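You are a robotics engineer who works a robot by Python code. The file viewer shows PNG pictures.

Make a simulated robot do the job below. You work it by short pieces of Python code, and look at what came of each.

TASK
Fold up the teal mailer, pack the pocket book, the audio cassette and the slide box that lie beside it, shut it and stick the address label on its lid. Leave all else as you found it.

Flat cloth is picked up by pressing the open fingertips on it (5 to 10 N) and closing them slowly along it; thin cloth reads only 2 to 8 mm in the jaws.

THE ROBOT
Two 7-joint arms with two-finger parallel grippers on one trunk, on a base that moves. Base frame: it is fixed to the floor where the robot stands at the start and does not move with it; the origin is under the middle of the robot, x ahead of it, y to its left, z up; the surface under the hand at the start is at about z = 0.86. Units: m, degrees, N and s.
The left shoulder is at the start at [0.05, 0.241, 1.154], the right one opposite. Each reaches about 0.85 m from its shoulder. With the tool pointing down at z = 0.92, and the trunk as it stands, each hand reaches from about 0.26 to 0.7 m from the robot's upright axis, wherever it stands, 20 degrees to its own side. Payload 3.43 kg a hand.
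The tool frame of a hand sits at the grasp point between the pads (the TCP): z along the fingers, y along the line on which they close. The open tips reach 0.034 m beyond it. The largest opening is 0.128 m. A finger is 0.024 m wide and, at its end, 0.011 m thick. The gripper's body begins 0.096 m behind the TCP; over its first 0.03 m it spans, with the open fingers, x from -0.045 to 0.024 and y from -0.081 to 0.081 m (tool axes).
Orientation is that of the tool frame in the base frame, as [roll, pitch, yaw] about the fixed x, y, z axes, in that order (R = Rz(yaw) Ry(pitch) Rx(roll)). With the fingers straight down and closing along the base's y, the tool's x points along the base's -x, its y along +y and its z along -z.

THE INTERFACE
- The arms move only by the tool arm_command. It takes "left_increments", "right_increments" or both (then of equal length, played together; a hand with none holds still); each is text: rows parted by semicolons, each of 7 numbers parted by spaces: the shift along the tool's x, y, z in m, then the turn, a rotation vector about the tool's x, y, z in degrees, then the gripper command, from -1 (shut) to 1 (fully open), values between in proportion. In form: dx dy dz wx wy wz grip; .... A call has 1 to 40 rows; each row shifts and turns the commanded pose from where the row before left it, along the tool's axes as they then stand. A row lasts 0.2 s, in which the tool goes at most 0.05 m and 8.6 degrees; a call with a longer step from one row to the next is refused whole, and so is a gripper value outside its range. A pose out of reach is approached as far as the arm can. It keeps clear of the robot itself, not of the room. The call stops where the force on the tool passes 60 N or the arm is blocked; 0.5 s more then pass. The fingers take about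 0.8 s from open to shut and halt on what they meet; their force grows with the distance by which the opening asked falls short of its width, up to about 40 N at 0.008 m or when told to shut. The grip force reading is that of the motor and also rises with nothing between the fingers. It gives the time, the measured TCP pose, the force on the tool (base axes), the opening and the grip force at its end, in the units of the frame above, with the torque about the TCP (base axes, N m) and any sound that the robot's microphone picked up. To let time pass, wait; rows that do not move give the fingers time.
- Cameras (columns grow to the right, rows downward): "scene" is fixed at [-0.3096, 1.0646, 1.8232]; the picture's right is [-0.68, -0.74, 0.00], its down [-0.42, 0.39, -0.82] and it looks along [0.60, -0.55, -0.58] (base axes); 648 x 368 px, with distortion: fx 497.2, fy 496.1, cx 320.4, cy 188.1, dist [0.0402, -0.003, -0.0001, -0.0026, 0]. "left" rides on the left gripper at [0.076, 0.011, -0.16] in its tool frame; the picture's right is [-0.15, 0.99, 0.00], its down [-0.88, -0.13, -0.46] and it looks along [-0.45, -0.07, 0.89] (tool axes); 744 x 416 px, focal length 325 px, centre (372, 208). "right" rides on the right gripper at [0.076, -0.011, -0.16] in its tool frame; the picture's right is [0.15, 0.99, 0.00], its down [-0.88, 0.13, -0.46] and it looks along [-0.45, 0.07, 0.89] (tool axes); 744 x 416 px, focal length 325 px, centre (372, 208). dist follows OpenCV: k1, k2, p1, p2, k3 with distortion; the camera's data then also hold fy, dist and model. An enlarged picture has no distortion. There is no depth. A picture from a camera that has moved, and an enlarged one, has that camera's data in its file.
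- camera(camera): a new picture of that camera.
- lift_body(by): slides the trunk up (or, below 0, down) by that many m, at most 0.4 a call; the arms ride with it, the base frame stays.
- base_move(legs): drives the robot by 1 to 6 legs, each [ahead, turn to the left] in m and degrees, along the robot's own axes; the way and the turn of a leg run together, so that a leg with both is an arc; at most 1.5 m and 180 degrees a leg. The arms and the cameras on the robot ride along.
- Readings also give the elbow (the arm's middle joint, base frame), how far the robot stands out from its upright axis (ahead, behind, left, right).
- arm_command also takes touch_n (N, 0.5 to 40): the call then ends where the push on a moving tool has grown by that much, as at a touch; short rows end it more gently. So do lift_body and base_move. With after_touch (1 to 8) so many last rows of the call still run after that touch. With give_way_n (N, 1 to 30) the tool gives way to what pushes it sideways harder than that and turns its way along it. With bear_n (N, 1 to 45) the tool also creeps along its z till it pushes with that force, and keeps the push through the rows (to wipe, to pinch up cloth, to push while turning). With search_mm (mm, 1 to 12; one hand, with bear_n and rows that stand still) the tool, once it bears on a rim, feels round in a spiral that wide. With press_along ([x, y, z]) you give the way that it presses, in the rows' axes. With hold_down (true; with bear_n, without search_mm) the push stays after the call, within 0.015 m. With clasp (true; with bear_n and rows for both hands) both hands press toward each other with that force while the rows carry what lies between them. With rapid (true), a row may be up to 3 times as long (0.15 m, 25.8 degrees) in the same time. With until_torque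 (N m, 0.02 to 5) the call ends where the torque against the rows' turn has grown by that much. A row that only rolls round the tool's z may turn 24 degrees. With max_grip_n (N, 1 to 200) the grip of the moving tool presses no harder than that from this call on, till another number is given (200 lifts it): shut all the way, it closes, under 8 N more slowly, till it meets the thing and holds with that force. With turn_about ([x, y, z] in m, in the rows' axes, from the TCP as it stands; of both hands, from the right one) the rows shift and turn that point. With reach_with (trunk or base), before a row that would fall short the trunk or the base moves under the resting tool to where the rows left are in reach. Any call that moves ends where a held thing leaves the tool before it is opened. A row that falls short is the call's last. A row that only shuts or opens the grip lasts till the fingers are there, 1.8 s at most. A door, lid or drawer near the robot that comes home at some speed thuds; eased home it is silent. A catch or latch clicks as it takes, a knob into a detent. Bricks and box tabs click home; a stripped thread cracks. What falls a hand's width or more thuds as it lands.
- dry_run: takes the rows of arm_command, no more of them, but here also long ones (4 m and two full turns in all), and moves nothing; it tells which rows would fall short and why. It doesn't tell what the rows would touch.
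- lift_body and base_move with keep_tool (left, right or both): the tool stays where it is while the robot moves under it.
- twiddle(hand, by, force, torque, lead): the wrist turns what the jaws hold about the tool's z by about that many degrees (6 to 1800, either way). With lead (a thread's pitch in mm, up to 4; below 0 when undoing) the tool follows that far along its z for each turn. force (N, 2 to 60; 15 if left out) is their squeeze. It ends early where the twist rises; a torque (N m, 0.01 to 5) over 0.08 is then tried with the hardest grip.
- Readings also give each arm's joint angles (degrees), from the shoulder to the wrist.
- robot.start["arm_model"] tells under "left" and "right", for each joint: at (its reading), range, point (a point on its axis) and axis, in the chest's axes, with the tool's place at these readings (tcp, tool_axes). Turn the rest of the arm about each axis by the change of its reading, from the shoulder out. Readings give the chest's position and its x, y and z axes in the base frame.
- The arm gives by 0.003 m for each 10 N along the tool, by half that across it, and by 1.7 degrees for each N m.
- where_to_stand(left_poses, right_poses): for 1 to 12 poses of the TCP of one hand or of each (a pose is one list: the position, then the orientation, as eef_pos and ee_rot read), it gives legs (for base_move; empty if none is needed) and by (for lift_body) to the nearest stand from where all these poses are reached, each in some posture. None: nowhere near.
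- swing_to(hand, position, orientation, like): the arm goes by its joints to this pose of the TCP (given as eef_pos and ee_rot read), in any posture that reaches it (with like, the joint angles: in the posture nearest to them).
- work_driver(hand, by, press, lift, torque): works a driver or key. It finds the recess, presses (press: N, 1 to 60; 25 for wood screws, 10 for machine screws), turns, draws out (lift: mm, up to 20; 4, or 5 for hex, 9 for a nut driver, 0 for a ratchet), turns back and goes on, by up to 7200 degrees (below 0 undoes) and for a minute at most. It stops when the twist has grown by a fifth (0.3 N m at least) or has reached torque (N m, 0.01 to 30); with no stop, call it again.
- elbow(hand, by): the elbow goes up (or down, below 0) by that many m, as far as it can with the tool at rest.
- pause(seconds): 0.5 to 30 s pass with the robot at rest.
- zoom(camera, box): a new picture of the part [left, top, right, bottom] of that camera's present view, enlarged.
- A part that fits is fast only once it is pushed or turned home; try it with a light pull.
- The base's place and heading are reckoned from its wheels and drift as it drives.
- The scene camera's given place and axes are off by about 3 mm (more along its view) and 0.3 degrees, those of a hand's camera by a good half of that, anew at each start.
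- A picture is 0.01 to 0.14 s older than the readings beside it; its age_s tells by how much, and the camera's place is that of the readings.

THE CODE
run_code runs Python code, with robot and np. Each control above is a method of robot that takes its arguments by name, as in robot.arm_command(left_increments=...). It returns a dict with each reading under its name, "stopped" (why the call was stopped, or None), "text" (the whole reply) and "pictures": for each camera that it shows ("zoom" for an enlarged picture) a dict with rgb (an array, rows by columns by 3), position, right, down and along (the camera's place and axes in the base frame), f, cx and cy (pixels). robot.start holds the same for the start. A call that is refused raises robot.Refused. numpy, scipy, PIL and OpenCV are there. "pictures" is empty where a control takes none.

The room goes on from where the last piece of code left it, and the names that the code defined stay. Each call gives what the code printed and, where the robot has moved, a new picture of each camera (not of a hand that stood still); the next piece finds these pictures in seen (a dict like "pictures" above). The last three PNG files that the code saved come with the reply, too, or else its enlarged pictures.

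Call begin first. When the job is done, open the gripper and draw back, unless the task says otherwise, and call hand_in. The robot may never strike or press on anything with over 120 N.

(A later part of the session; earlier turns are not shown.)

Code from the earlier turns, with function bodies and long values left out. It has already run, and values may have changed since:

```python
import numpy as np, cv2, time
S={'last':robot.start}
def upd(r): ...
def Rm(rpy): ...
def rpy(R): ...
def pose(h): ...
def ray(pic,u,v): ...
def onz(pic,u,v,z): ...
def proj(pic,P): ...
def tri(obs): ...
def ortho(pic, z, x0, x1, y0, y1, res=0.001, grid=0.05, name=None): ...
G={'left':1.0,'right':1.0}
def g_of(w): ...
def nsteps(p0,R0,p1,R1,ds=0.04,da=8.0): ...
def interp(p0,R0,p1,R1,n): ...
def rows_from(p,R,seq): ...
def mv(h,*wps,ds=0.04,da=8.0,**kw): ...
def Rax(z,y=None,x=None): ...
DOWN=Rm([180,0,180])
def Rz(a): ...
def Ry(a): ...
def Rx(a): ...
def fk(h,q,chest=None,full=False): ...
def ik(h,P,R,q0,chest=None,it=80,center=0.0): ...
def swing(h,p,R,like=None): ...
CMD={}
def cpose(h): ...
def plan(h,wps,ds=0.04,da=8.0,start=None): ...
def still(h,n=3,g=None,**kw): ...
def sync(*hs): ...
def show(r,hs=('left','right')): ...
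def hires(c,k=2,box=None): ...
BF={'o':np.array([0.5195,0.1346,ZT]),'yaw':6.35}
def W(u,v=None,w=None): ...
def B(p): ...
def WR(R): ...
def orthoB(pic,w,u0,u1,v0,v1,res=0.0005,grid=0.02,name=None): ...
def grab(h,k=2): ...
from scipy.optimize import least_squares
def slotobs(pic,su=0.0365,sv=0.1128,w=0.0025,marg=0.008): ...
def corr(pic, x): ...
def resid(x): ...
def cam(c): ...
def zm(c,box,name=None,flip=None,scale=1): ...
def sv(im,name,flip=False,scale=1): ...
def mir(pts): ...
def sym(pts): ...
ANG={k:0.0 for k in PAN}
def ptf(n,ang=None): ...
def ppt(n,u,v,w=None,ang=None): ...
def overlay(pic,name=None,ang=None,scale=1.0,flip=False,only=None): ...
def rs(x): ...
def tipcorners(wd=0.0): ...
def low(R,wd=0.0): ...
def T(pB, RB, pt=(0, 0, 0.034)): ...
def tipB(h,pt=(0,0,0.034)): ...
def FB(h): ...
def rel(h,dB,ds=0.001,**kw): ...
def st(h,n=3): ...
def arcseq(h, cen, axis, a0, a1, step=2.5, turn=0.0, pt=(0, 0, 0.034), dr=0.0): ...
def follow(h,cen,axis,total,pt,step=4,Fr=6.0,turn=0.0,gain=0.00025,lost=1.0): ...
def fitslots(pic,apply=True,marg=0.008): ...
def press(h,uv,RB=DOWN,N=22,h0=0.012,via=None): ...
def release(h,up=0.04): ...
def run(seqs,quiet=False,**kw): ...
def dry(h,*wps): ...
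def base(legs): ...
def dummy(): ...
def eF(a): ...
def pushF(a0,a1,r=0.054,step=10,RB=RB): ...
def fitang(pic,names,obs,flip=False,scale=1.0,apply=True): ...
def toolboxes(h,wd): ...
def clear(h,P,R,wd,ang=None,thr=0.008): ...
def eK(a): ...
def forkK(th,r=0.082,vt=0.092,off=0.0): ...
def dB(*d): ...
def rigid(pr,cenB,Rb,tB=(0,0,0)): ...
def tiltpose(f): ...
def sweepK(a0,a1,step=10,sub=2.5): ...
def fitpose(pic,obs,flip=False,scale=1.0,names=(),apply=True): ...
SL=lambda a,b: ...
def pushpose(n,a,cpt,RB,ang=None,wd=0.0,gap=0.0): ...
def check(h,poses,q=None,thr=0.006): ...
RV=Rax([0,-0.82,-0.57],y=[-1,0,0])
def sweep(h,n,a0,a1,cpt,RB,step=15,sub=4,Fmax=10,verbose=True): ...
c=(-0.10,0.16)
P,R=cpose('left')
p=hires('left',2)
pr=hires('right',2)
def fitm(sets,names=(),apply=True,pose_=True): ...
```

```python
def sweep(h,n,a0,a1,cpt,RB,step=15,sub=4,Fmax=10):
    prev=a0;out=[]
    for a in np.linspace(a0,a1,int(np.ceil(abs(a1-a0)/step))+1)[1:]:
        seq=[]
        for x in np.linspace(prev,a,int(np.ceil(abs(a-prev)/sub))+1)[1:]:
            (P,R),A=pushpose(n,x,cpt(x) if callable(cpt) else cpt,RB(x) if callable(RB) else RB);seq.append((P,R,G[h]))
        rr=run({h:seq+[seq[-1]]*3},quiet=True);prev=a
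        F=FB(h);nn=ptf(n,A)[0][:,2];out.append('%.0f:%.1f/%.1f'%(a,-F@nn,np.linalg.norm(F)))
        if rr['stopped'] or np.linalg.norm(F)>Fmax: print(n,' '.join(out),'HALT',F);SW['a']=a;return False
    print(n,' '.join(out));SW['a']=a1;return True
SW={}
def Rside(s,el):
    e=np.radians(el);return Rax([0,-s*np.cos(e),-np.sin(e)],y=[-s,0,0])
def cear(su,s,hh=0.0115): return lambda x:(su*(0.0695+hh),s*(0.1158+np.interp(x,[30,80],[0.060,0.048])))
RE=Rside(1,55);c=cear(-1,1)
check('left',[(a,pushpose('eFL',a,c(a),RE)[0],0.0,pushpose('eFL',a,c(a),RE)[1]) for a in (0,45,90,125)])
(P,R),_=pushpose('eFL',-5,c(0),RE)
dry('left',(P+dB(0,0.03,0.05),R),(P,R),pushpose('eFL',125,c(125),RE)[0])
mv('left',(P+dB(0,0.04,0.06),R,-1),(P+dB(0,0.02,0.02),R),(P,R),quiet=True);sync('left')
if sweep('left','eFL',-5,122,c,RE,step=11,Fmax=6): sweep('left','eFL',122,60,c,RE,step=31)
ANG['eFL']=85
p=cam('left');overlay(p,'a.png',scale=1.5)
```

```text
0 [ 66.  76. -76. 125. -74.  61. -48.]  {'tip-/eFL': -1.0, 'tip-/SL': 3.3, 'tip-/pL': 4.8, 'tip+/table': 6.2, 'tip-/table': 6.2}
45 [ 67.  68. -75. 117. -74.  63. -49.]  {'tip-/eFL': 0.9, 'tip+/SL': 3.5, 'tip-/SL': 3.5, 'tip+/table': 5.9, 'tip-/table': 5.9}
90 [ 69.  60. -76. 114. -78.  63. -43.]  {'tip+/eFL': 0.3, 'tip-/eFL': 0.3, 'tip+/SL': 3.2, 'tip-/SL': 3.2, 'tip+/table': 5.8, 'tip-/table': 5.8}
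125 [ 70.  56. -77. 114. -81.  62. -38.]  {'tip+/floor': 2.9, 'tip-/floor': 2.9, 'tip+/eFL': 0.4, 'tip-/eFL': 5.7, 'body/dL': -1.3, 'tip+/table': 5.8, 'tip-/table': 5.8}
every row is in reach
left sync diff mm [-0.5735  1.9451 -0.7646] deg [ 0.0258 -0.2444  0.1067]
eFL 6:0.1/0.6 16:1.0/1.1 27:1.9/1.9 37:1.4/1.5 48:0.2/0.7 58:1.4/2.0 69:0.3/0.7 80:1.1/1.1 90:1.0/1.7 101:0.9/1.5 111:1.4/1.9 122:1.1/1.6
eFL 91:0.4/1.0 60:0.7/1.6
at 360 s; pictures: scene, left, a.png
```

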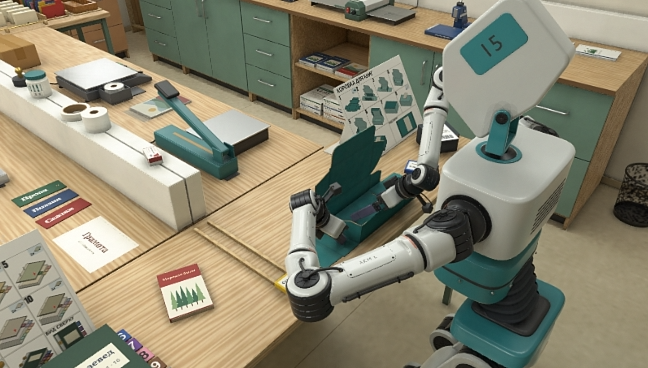

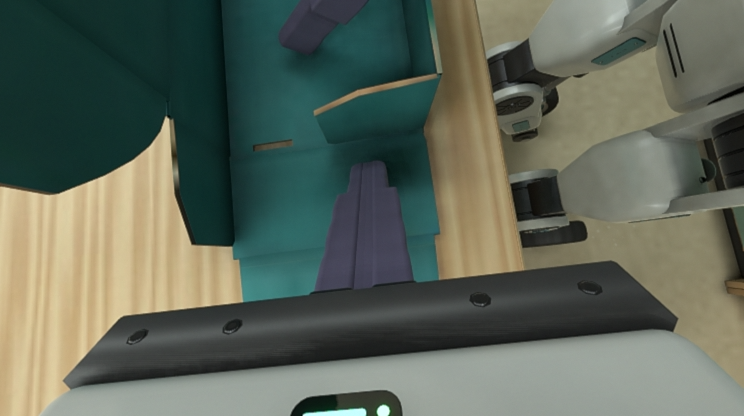

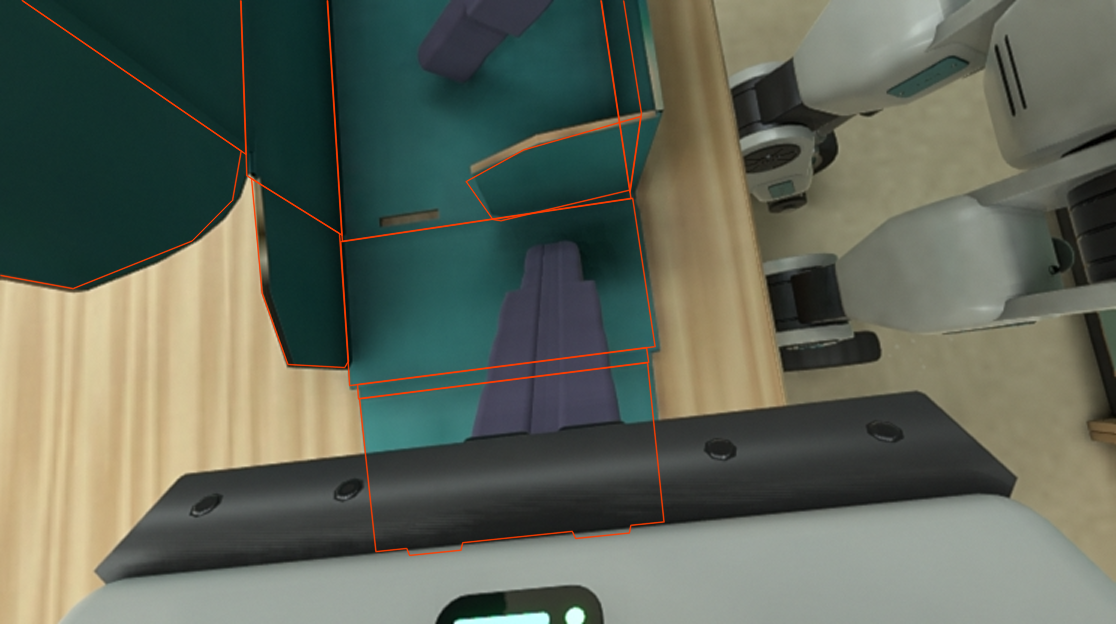

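```python
ANG['eFL']=87;ANG['F']=88
def REK(s): return lambda x: Rz(s*np.interp(x,[20,90],[0,12]))@Rside(s,np.interp(x,[40,110],[47,38]))
def cearK(s): return lambda x:(0.0695+np.interp(x,[40,110],[0.012,0.0135]),s*(0.1158+np.interp(x,[30,80],[0.060,0.048])))
RE=REK(1);c=cearK(1)
check('left',[(a,pushpose('eKL',a,c(a),RE(a))[0],0.0,pushpose('eKL',a,c(a),RE(a))[1]) for a in (-10,0,25,45,70,90,110,125)])
```

```text
-10 [ 70.  51. -72.  80. -63.  71. -70.]  {'tip+/eKL': -0.5, 'tip+/table': 6.5, 'tip-/table': 6.5}
0 [ 69.  53. -72.  84. -63.  70. -69.]  {'tip+/eKL': -0.7, 'tip+/SL': 2.9, 'tip+/pL': 5.0, 'tip+/table': 5.9, 'tip-/table': 5.9}
25 [ 67.  58. -72.  91. -63.  67. -66.]  {'tip+/eKL': 0.3, 'tip+/SL': 1.7, 'tip-/SL': 1.7, 'tip+/pL': 3.0, 'tip-/pL': 2.9, 'tip+/table': 4.6, 'tip-/table': 4.6}
45 [ 66.  62. -73.  99. -65.  61. -60.]  {'tip+/eKL': 0.8, 'tip+/SL': 0.8, 'tip-/SL': 0.8, 'tip+/table': 3.8, 'tip-/table': 3.8}
70 [ 63.  64. -73. 106. -66.  53. -55.]  {'tip+/eKL': -0.5, 'tip-/eKL': 4.5, 'tip+/SL': 0.3, 'tip-/SL': 0.1, 'tip+/table': 3.1, 'tip-/table': 3.1}
90 [ 62.  65. -74. 110. -69.  46. -50.]  {'tip+/eKL': -0.7, 'tip-/eKL': 1.4, 'tip+/SL': 0.0, 'tip-/SL': -0.1, 'tip+/table': 2.9, 'tip-/table': 2.9}
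110 [ 60.  64. -74. 111. -68.  43. -50.]  {'tip+/floor': 0.4, 'tip-/floor': 0.0, 'tip+/eKL': 0.7, 'tip-/eKL': -0.7, 'tip+/SL': 1.8, 'tip-/SL': 0.6, 'tip+/table': 3.0, 'tip-/table': 3.0}
125 [ 61.  62. -75. 111. -70.  43. -48.]  {'tip+/floor': 0.4, 'tip-/floor': 0.1, 'tip+/eKL': 3.3, 'tip-/eKL': -0.8, 'tip+/table': 3.1, 'tip-/table': 3.1}
at 360 s; pictures: none, as the robot has not moved
```

```python
def cearK(s): return lambda x:(0.0695+np.interp(x,[20,60,110],[0.012,0.016,0.018]),s*(0.1158+np.interp(x,[30,80],[0.060,0.048])))
c=cearK(1)
(P,R),_=pushpose('eKL',-12,c(0),RE(0))
P1,R1=cpose('left')
mv('left',(P1+dB(0,0.07,0.03),R1),(P+dB(0,0.05,0.03),R),(P+dB(0,0.02,0.005),R),(P,R),quiet=True);sync('left')
if sweep('left','eKL',-12,121,c,RE,step=11,Fmax=6): sweep('left','eKL',121,60,c,RE,step=31)
ANG['eKL']=85
p=cam('left');overlay(p,'a.png',scale=1.5)
```

```text
left sync diff mm [ 0.4618 -2.6015  0.5131] deg [-0.107   0.0624 -0.4336]
eKL -2:0.2/0.6 8:0.9/1.3 19:0.2/0.5 29:0.7/1.4 39:1.8/1.9 49:1.2/1.2 60:-0.4/0.9 70:1.7/1.7 80:1.0/1.0 90:0.5/1.3 101:-0.1/0.9 111:1.6/1.7 121:2.3/2.7
eKL 90:0.7/1.1 60:-1.0/1.6
at 384 s; pictures: scene, left, a.png
```

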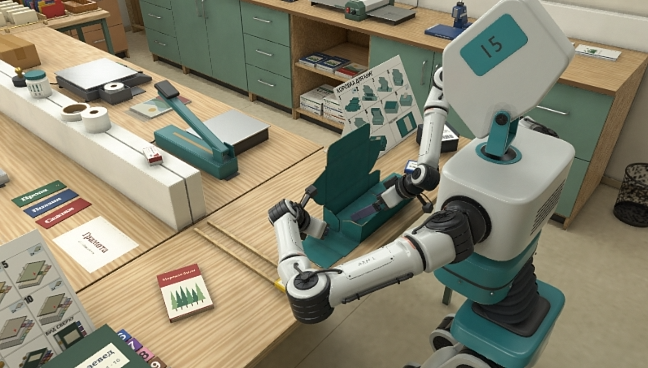

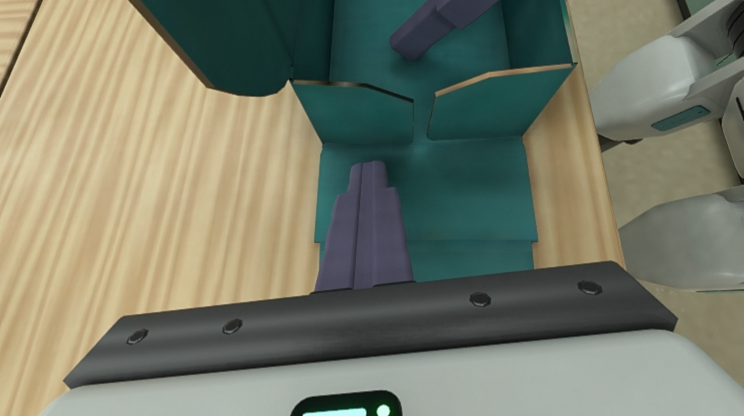

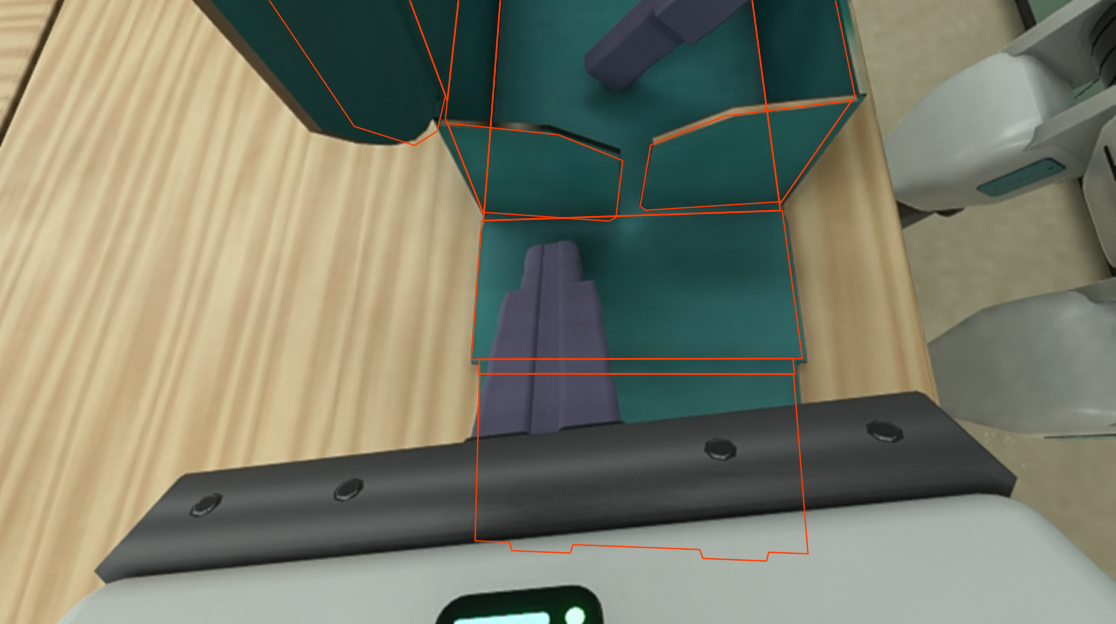

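```python
ANG.update(K=90,F=87,eKL=87,eFL=87,dL=1,lid=-1)
def sidestate(s,ph):
    k='L' if s>0 else 'R';A=dict(ANG)
    tau=min(14.0,ph*0.36);sig=ph-tau
    if sig>90: sig=90.0;tau=ph-90
    A['S'+k]=sig;A['p'+k]=A['I'+k]=tau/2;return A
def sidepose(s,ph,u0=0.0,dv=0.0):
    k='L' if s>0 else 'R';A=sidestate(s,ph)
    el=np.interp(ph,[34,60,105,150,180,215,250],[34,42,55,70,78,82,90])
    RB=Rx(-s*(90-el))@DOWN
    rf=np.interp(ph,[180,250],[0.046,0.052])
    Rp,t=ptf('I'+k,A);C=Rp@np.array([u0,s*(0.1945+rf),0.0])+t;nn=Rp[:,2]
    yo=RB[:,1]*s  # outward along the jaws
    # pad edge of the inner finger; its back edge lies 0.011 further in
    Pp=C-nn*max(0.0,(-yo*0.0095)@nn)
    if ph<=180: wd=np.interp(ph,[105,160,180],[0.0,0.066,0.066])
    else: wd=max(0.0,(0.1205+np.interp(ph,[180,200,215],[0.011,0.003,0.0])+dv-s*Pp[1])/abs(yo[1]))
    P,R=T(Pp+yo*wd/2,RB)
    return P,R,wd,A
ps=[]
for ph in (34,50,70,90,105,125,145,165,180,195,210,230,250,262,270):
    P,R,wd,A=sidepose(1,ph);ps.append(((ph,round(wd,4),B(P+R[:,2]*0.034).round(3)),(P,R),wd,A))
check('left',ps,np.array([85,60,-85,105,-65,70,-150.]),thr=0.004)
```

```text
(34, np.float64(0.0), array([0.   , 0.233, 0.047])) [  52.   73.  -59.   95.  -45.   71. -172.] IKERR 0.0000 0.8 {'tip-/IL': -1.5}
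(50, np.float64(0.0), array([0.   , 0.217, 0.075])) [  58.   72.  -59.  100.  -51.   72. -162.]  {'tip-/IL': -1.1}
(70, np.float64(0.0), array([-0.   ,  0.186,  0.104])) [  66.   68.  -59.  105.  -59.   75. -147.]  {'tip-/IL': -0.8}
(90, np.float64(0.0), array([-0.   ,  0.145,  0.121])) [  73.   60.  -61.  108.  -66.   78. -133.]  {'tip-/IL': 0.0}
(105, np.float64(0.0), array([-0.   ,  0.114,  0.123])) [  78.   54.  -63.  109.  -71.   79. -125.]  {'tip-/IL': -0.7}
(125, np.float64(0.024), array([-0.   ,  0.106,  0.112])) [  81.   49.  -66.  109.  -76.   83. -120.]  {'tip-/IL': -0.4}
(145, np.float64(0.048), array([0.   , 0.103, 0.097])) [  83.   44.  -70.  109.  -80.   87. -115.]  {'tip-/IL': 0.0}
(165, np.float64(0.066), array([0.   , 0.103, 0.08 ])) [  84.   41.  -73.  108.  -84.   89. -113.]  {'tip-/IL': 0.1}
(180, np.float64(0.066), array([-0.   ,  0.101,  0.07 ])) [  85.   38.  -75.  107.  -86.   91. -111.]  {'tip-/IL': 0.3}
(195, np.float64(0.0587), array([-0.   ,  0.097,  0.058])) [  85.   36.  -77.  107.  -87.   91. -110.]  {'tip-/IL': 1.0}
(210, np.float64(0.0515), array([0.   , 0.096, 0.047])) [  85.   35.  -78.  106.  -89.   92. -109.]  {'tip+/eFL': 0.9, 'tip+/eKL': 0.9, 'tip+/SL': 1.5, 'tip-/IL': 0.6}
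(230, np.float64(0.0412), array([0.   , 0.1  , 0.034])) [  85.   33.  -80.  105.  -91.   93. -108.]  {'tip+/eFL': -0.0, 'tip+/eKL': -0.1, 'tip+/SL': 0.0, 'tip+/pL': 3.1, 'tip-/IL': 0.0}
(250, np.float64(0.0271), array([-0.   ,  0.107,  0.023])) [  85.   30.  -83.  104.  -93.   96. -106.]  {'tip+/eFL': -0.2, 'tip+/eKL': -0.2, 'tip+/SL': -0.0, 'fin+/SL': -0.0, 'tip+/pL': 1.2, 'fin+/pL': -0.0, 'tip-/IL': 0.6}
(262, np.float64(0.0167), array([0.   , 0.112, 0.02 ])) [  85.   31.  -83.  105.  -93.   95. -107.]  {'tip+/eFL': -0.2, 'tip+/eKL': -0.2, 'tip+/SL': -0.0, 'fin+/SL': -0.0, 'fin+/pL': -0.0, 'tip-/IL': 0.3}
(270, np.float64(0.0095), array([0.   , 0.116, 0.018])) [  85.   32.  -83.  105.  -93.   95. -107.]  {'tip+/eFL': -0.2, 'fin+/eFL': 3.3, 'tip+/eKL': -0.2, 'tip+/SL': -0.0, 'fin+/SL': -0.0, 'fin+/pL': -0.0, 'fin-/pL': 0.0, 'tip-/IL': 0.0, 'fin-/IL': 0.0}
at 384 s; pictures: none, as the robot has not moved
```

```python
def sidepose(s,ph,u0=0.0,dv=0.0):
    k='L' if s>0 else 'R';A=sidestate(s,ph)
    el=np.interp(ph,[34,60,105,150,180,215,250],[36,43,55,70,78,82,90])
    RB=Rx(-s*(90-el))@DOWN@Rz(-s*np.interp(ph,[34,85],[22,0]))
    rf=np.interp(ph,[180,250],[0.046,0.052])
    Rp,t=ptf('I'+k,A);C=Rp@np.array([u0,s*(0.1945+rf),0.0])+t;nn=Rp[:,2]
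    yo=RB[:,1]*s
    Pp=C-nn*(max(0.0,(-yo*0.0095)@nn)+abs(RB[:,0]@nn)*0.011)
    if ph<=180: wd=np.interp(ph,[105,160,180],[0.0,0.066,0.066])
    else: wd=max(0.0,(0.1205+np.interp(ph,[180,200,215],[0.011,0.003,0.0])+dv-s*Pp[1])/abs(yo[1]))
    P,R=T(Pp+yo*wd/2,RB)
    return P,R,wd,A
P,R,wd,A=sidepose(1,34)
P1,R1=cpose('left')
mv('left',(P1+dB(0,0.07,0.06),R1),T((0.0,0.27,0.11),Rz(45)@Rx(0)@Rz(-45)@Rx(-45)@Rz(50)@DOWN),(P+dB(0,0.065,0.04),R),(P+dB(0,0.065,0.008),R));sync('left')
print('elbow',B(S['last']['left_elbow']))
release('right',0.05)
mv('right',T((-0.02,-0.04,0.11),Ry(-20)@DOWN),(*T((-0.05,-0.05,0.12),Rz(-45)@DOWN),g_of(0.04)),T((-0.072,-0.075,0.095),Rx(30)@Rz(-90)@DOWN));sync('right')
p=hires('right',2);overlay(p,'a.png',scale=0.8)
```

```text
t=387.1 stop=None
 left p=[0.4614, 0.4498, 0.9315] r=[-127.8, -17.7, -160.6] F=[-0.4, -0.2, -0.5] T=[0.04, -0.03, 0.0] w=0.0001 gf=28.6 q=[  54   76  -60   86  -43   79 -158] 
left sync diff mm [-1.7431  0.2643  0.1288] deg [-0.0934  0.0287  0.3005]
elbow [-0.2977  0.5441  0.2429]
t=394.3 stop=None
 right p=[0.4341, 0.0258, 0.9837] r=[179.9, -30.0, 96.1] F=[0.5, 0.7, 0.5] T=[-0.01, 0.02, 0.0] w=0.0396 gf=0.1 q=[ 114   55 -109  126  -66   56  -27] 
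right sync diff mm [-1.0753  0.8588 -0.7449] deg [-0.      0.      0.0347]
at 395 s; pictures: scene, right, left, a.png
```

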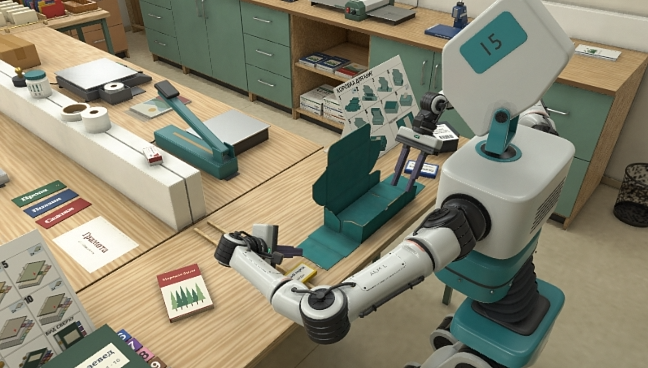

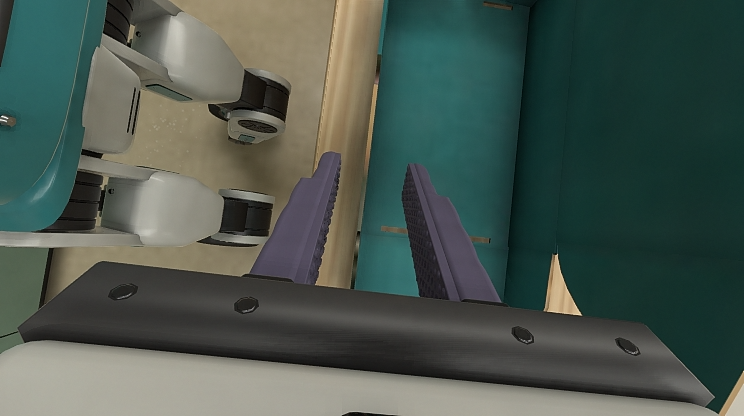

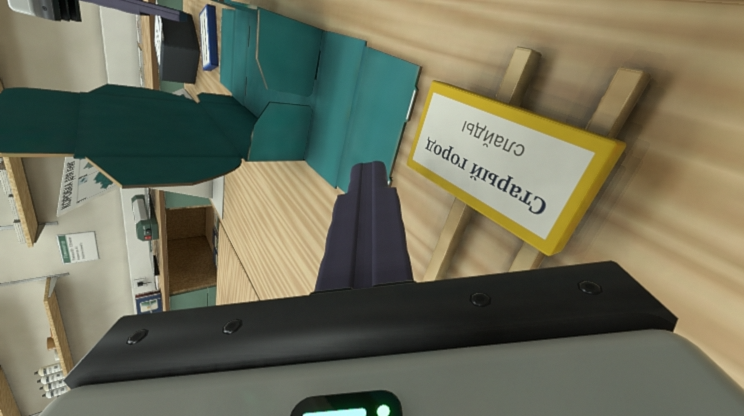

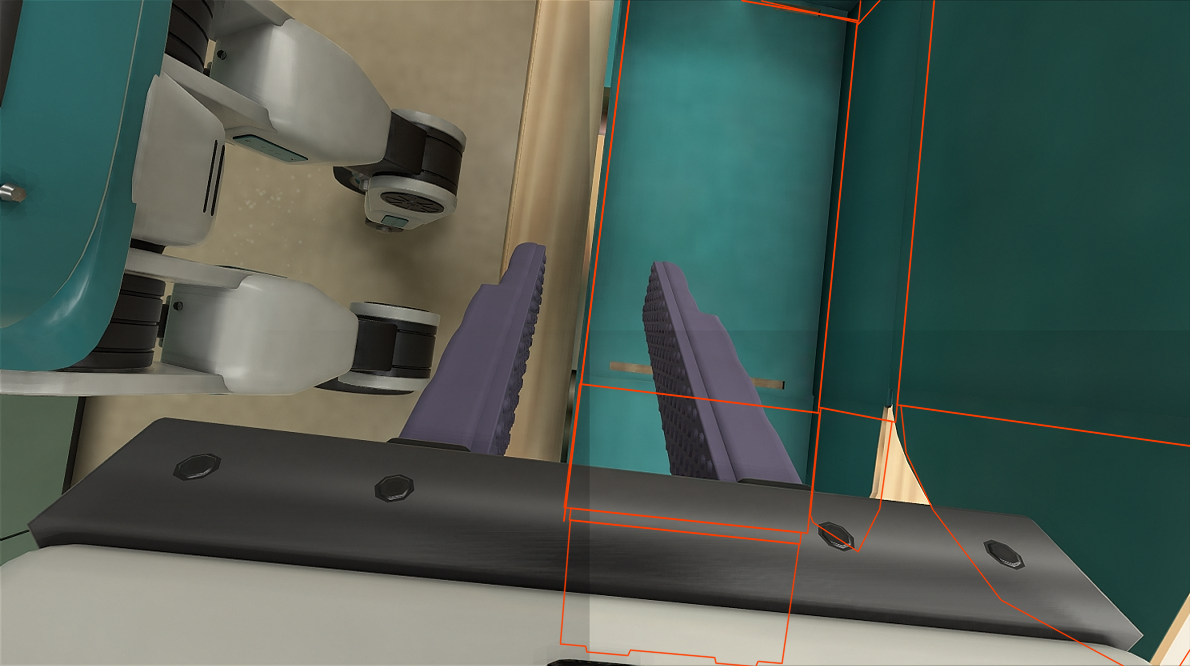

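```python
BF['o']=W(-0.0013,0,0)
RG=Rx(30)@Rz(-90)@DOWN
mv('right',T((-0.072,-0.04,0.028),RG),ds=0.015,quiet=True)
mv('right',(*T((-0.0695,-0.04,0.028),RG),g_of(0.02)),quiet=True)
still('right',6,g=-1,max_grip_n=30,quiet=True);st('right')
GR0=cpose('right')
def tiltpose(f): return rigid(rigid(GR0,(-0.0695,0,0),Ry(-10*f)),(0,-0.26,0),Rx(11.5*f))
r=mv('right',*[tiltpose(f) for f in np.linspace(0.1,1,10)],quiet=True);st('right')
p=cam('left');sv(np.rot90(p['rgb'],-1),'a.png')
p=zm('scene',[250,110,450,280],'b.png')
```

```text
right tip [-0.0692 -0.0394  0.0273] F [ 0.   0.2 -0.1] T [0.01, -0.07, 0.02] w 0.0024
right tip [-0.0741 -0.0503  0.0696] F [-0.8  0.3 -0.5] T [-0.11, 0.02, -0.03] w 0.0024
at 403 s; pictures: scene, right, a.png, b.png
```

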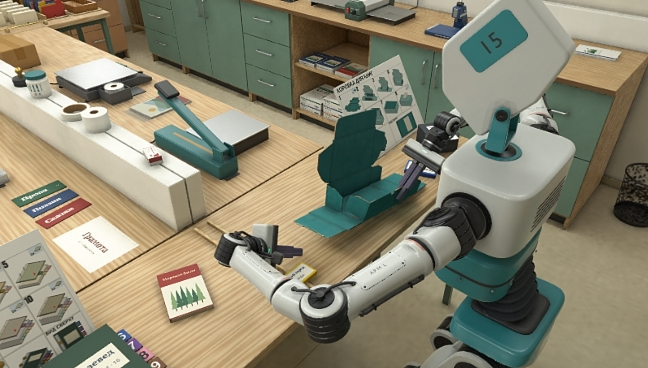

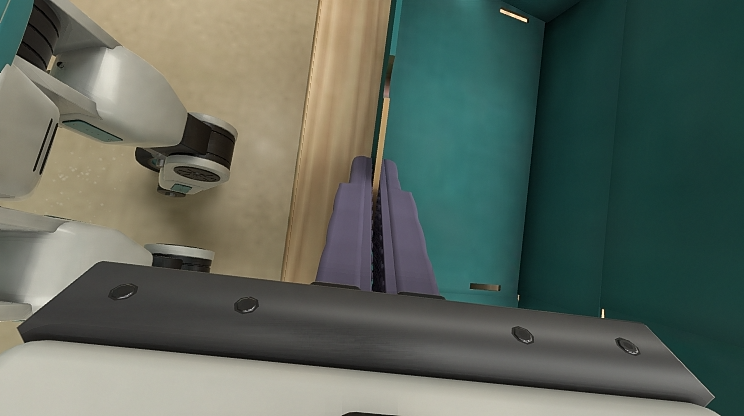

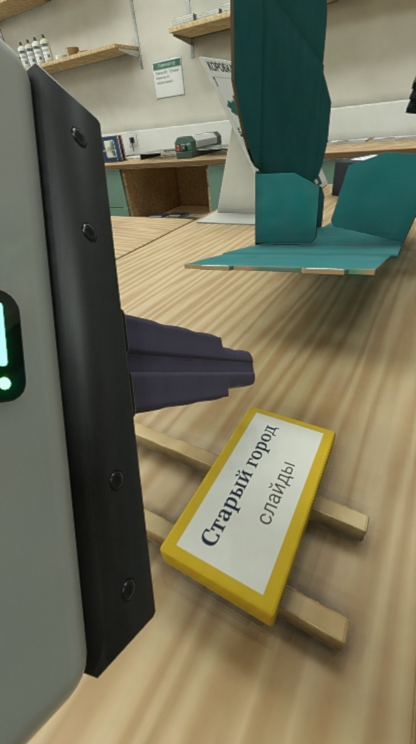

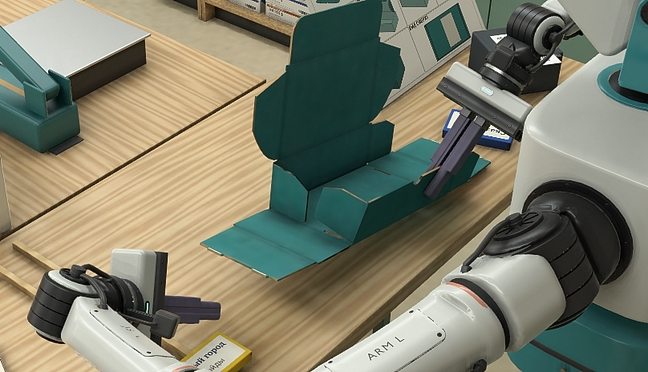

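```python
P,R,wd,A=sidepose(1,34)
r=mv('left',(P+dB(0,0.03,0),R),(P,R),ds=0.008,touch_n=2.5,quiet=True);st('left')
r=mv('right',*[tiltpose(f) for f in np.linspace(0.9,0.0,10)],quiet=True);st('right');st('left')
r=rel('right',[0,0,-0.002],quiet=True);st('right')
p=cam('left');overlay(p,'a.png',ang=A,scale=1.4)
p=cam('right');overlay(p,'b.png',ang=A,scale=1.4)
```

```text
left tip [0.002  0.2366 0.0416] F [ 0.2 -0.   0.6] T [0.02, -0.01, -0.01] w 0.0001
right tip [-0.0693 -0.0405  0.0286] F [2.  0.1 0.6] T [0.27, -0.01, -0.04] w 0.0024
left tip [0.002  0.2365 0.0415] F [-1.1 -0.5 -0.6] T [0.0, 0.0, 0.0] w 0.0001
right tip [-0.0692 -0.0402  0.0281] F [-0.6 -0.4  4.2] T [0.03, -0.03, -0.04] w 0.0024
at 413 s; pictures: scene, right, left, a.png, b.png
```

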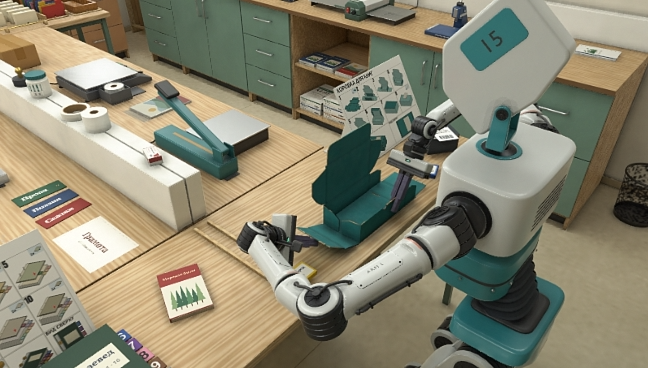

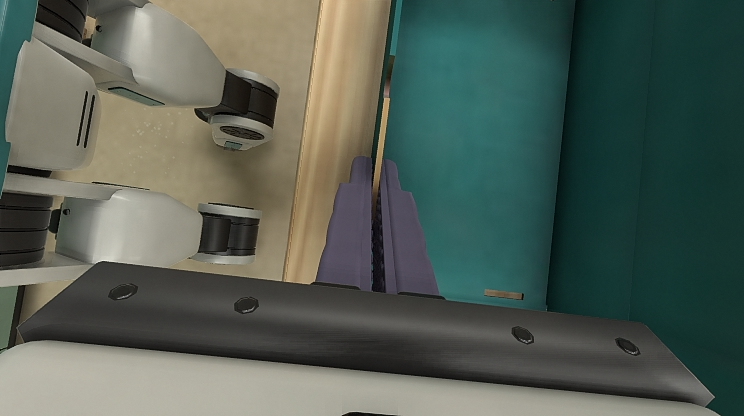

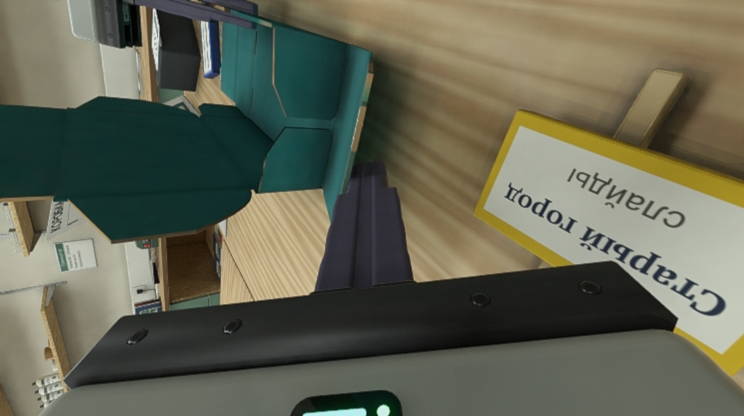

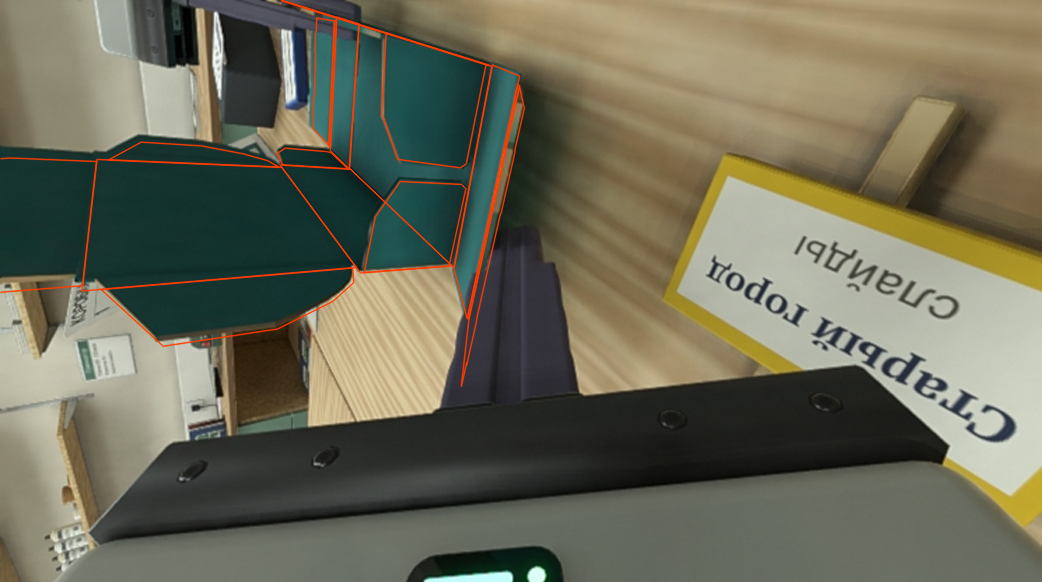

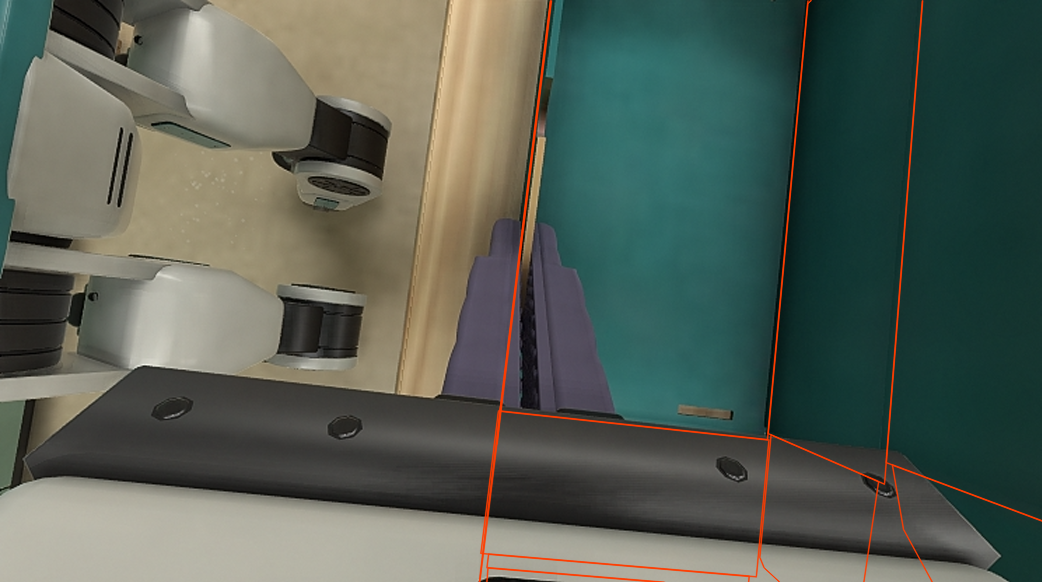

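```python
ANG['F']=90
def sweepS(h,s,a0,a1,step=12,sub=3,Fmax=12,**kw):
    prev=a0;k='L' if s>0 else 'R';o='right' if h=='left' else 'left'
    for a in np.linspace(a0,a1,int(np.ceil(abs(a1-a0)/step))+1)[1:]:
        seq=[]
        for x in np.linspace(prev,a,int(np.ceil(abs(a-prev)/sub))+1)[1:]:
            P,R,wd,A=sidepose(s,x,**kw);seq.append((P,R,g_of(wd)))
        rr=run({h:seq+[seq[-1]]*3},quiet=True);prev=a;SW['a']=a;SW['A']=A
        F=FB(h);print('%.0f'%a,'F',F.round(1),'w %.4f/%.4f gf %.1f'%(rr[h+'_gripper_width'],wd,rr[h+'_finger_force']),o,FB(o).round(1))
        if rr['stopped'] or np.linalg.norm(F)>Fmax: print('HALT');return False
    return True
sweepS('left',1,34,115)
p=cam('left');overlay(p,'a.png',ang=SW['A'],scale=1.4)
```

```text
46 F [ 0.7  0.7 -0.7] w 0.0001/0.0000 gf 29.0 right [-0.7 -1.   5.2]
57 F [ 0.   0.4 -1.8] w 0.0001/0.0000 gf 28.5 right [-0.9 -0.2  4.7]
69 F [ 0.5 -0.5  0.1] w 0.0001/0.0000 gf 28.2 right [-0.8  0.1  5.2]
80 F [0.3 1.3 0.1] w 0.0001/0.0000 gf 28.4 right [-0.1  0.6  4.9]
92 F [ 0.6  0.9 -0.4] w 0.0001/0.0000 gf 28.7 right [-0.   0.5  3.6]
103 F [-0.6  1.3  0.2] w 0.0001/0.0000 gf 28.3 right [-0.7 -0.3  5.1]
115 F [0.7 0.5 2. ] w 0.0123/0.0120 gf 0.3 right [ 0.2 -0.8  5. ]
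at 423 s; pictures: scene, left, a.png
```

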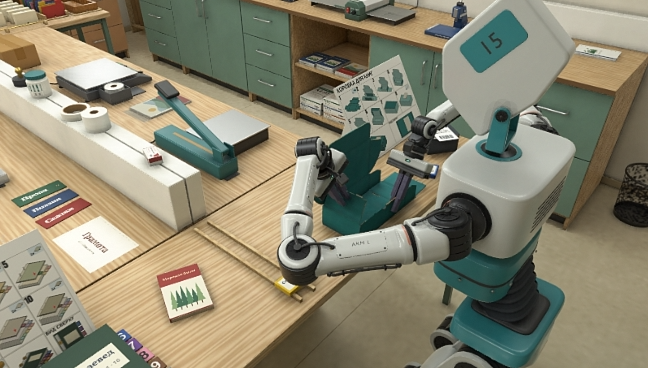

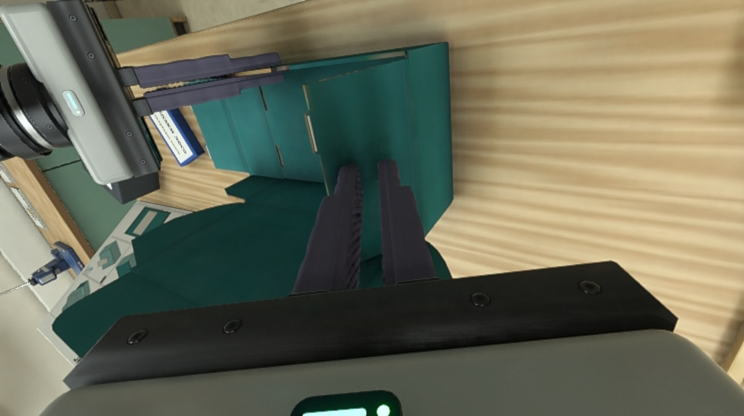

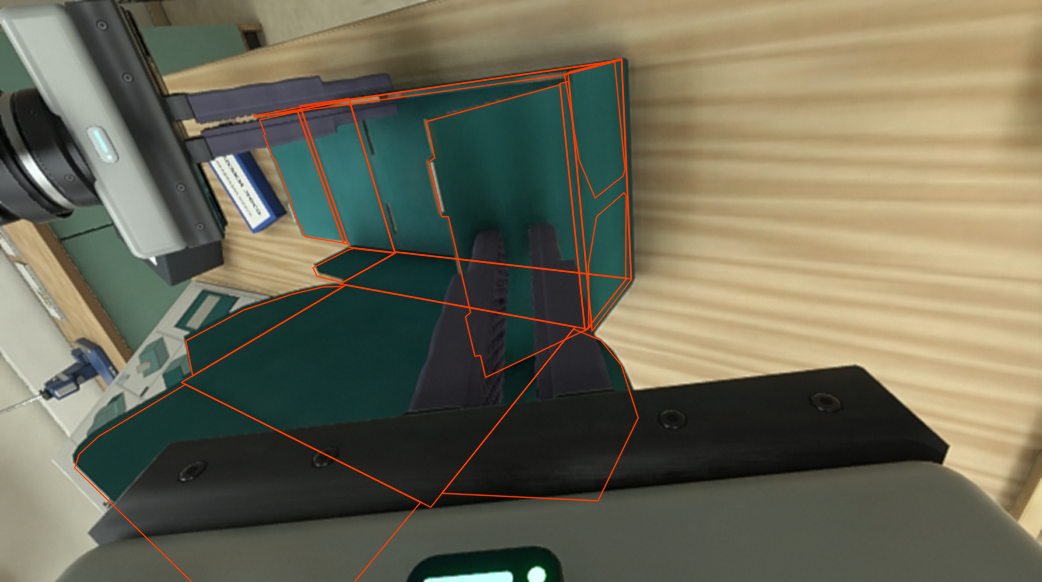

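```python
ok=sweepS('left',1,115,180,step=13)
p=cam('left');overlay(p,'a.png',ang=SW['A'],scale=1.3)
if ok: ok=sweepS('left',1,180,225,step=9)
p=cam('left');overlay(p,'b.png',ang=SW['A'],scale=1.3)
```

```text
128 F [ 1.3 -0.2  3.6] w 0.0281/0.0276 gf 0.1 right [-0.5 -0.9  4.2]
141 F [-0.5  0.6  3. ] w 0.0431/0.0432 gf 0.6 right [-0.3 -0.6  4.9]
154 F [ 0.7 -1.2  2.8] w 0.0592/0.0588 gf 0.5 right [-1.1 -0.4  4.6]
167 F [ 0.4 -0.1  2.6] w 0.0665/0.0660 gf 0.0 right [ 0.4 -0.3  4.1]
180 F [1.3 0.5 2.8] w 0.0665/0.0660 gf 0.4 right [-0.  -0.4  4.6]
189 F [-0.3 -0.8  1.8] w 0.0618/0.0614 gf 0.1 right [-0.4  0.4  4.7]
198 F [ 0.4 -0.6  0.3] w 0.0571/0.0571 gf 0.9 right [ 0.1 -0.3  5.5]
207 F [1.2 0.7 1.7] w 0.0573/0.0530 gf 0.2 right [-0.6 -0.3  4.4]
216 F [-0.5  1.2  2.7] w 0.0521/0.0483 gf 1.3 right [ 0.4 -1.1  3.6]
225 F [0.  4.  3.1] w 0.0449/0.0440 gf 2.8 right [-0.1 -2.2  4.4]
at 440 s; pictures: scene, left, a.png, b.png
```

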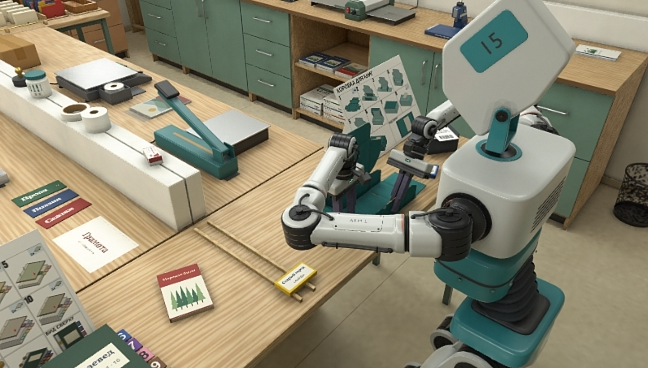

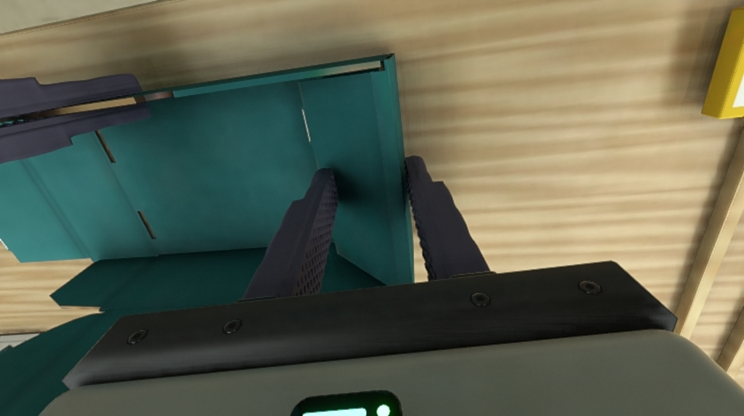

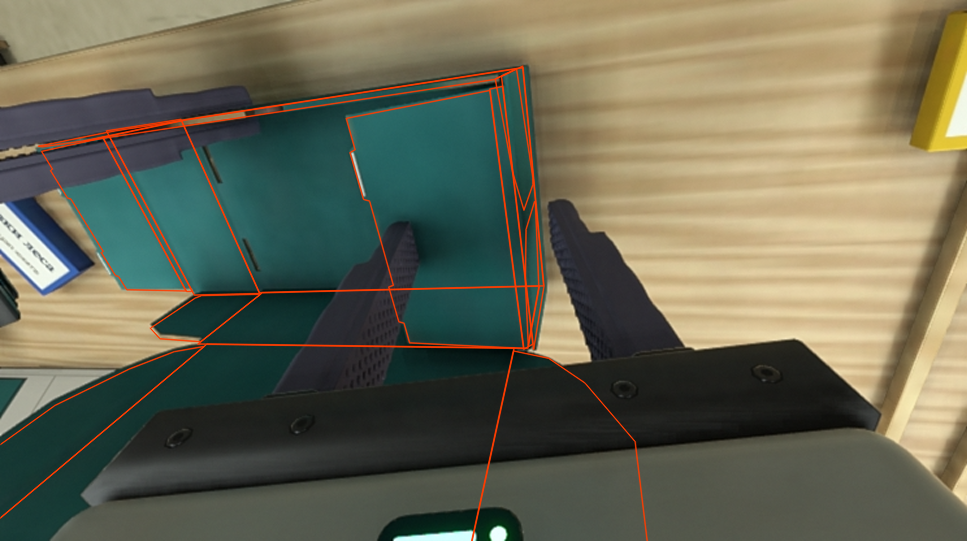

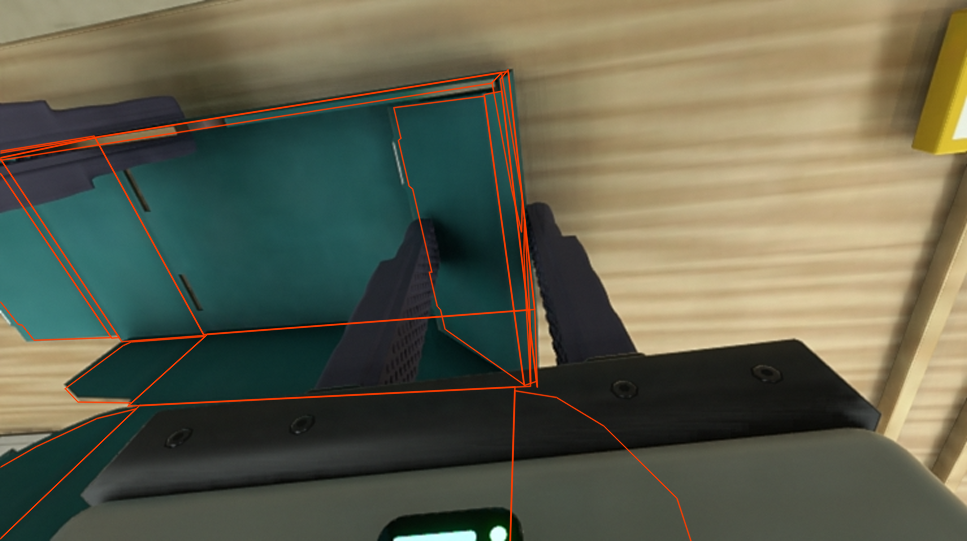

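```python
ok=sweepS('left',1,225,255,step=6,sub=6,Fmax=15)
p=cam('left');overlay(p,'a.png',ang=SW['A'],scale=1.3)
```

```text
t=440.7 stop=stopped in row 4 (left hand): the held thing left the tool; the commanded pose is now the measured one
 left p=[0.4854, 0.228, 0.9274] r=[-176.1, 0.1, -174.1] F=[-0.1, 0.8, -0.7] T=[-0.02, 0.04, -0.03] w=0.0404 gf=1.9 q=[  83   33  -80  106  -92   94 -107] 
231 F [-0.   0.8 -0.7] w 0.0404/0.0406 gf 1.9 right [-0.3 -0.7  0. ]
HALT
at 441 s; pictures: scene, left, a.png
```

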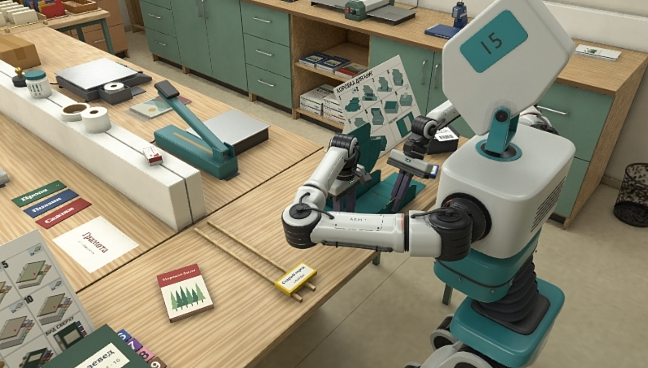

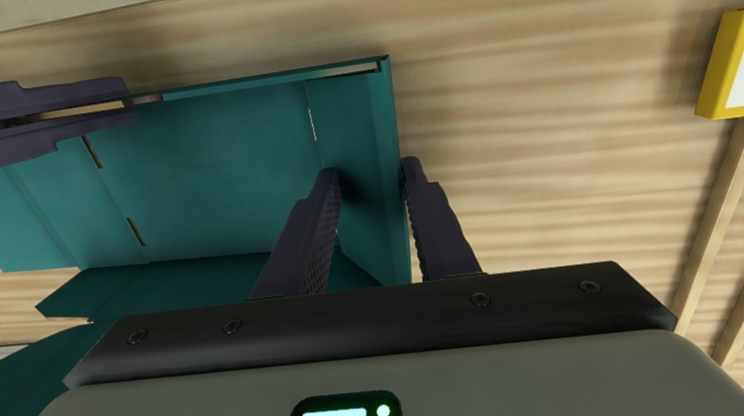

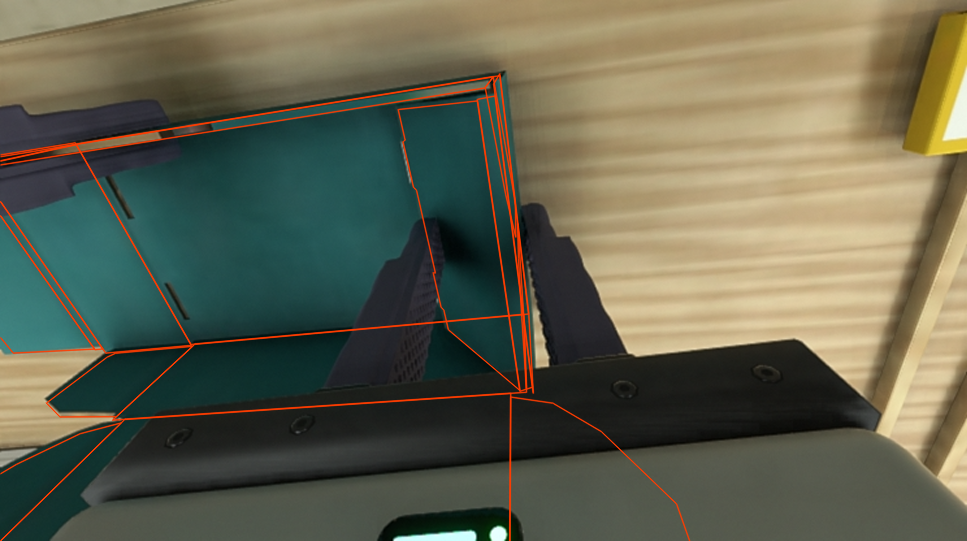

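```python
CMD['right']=None
rel('right',[0,0,-0.002],quiet=True);st('right')
a=231
while a<255:
    ok=sweepS('left',1,a,a+6,step=6,sub=6,Fmax=15);a+=6
    if not ok:
        if 'left the tool' in (S['last']['stopped'] or ''): CMD['right']=None;rel('right',[0,0,-0.002],quiet=True)
        else: break
p=cam('left');overlay(p,'a.png',ang=SW['A'],scale=1.3)
```

```text
right tip [-0.0677 -0.0413  0.0289] F [-0.9 -1.3  4.3] T [-0.08, 0.0, -0.05] w 0.0024
237 F [1.1 4.3 5. ] w 0.0370/0.0368 gf 2.6 right [-0.8 -0.8  5.2]
243 F [0.6 2.9 4.4] w 0.0329/0.0325 gf 3.0 right [ 0.  -1.7  3.9]
t=444.9 stop=stopped in row 4 (left hand): the held thing left the tool; the commanded pose is now the measured one
 left p=[0.4852, 0.2321, 0.9192] r=[-179.8, 0.1, -174.1] F=[-0.6, 0.6, 0.3] T=[0.01, -0.05, 0.0] w=0.0276 gf=2.2 q=[  84   31  -82  105  -94   96 -106] 
249 F [-0.5  0.7  0.3] w 0.0276/0.0279 gf 2.2 right [ 0.8 -0.4 -0.3]
HALT
255 F [0.8 2.8 6.4] w 0.0251/0.0229 gf 10.4 right [ 0.  -0.7  4.9]
at 447 s; pictures: scene, left, a.png
```

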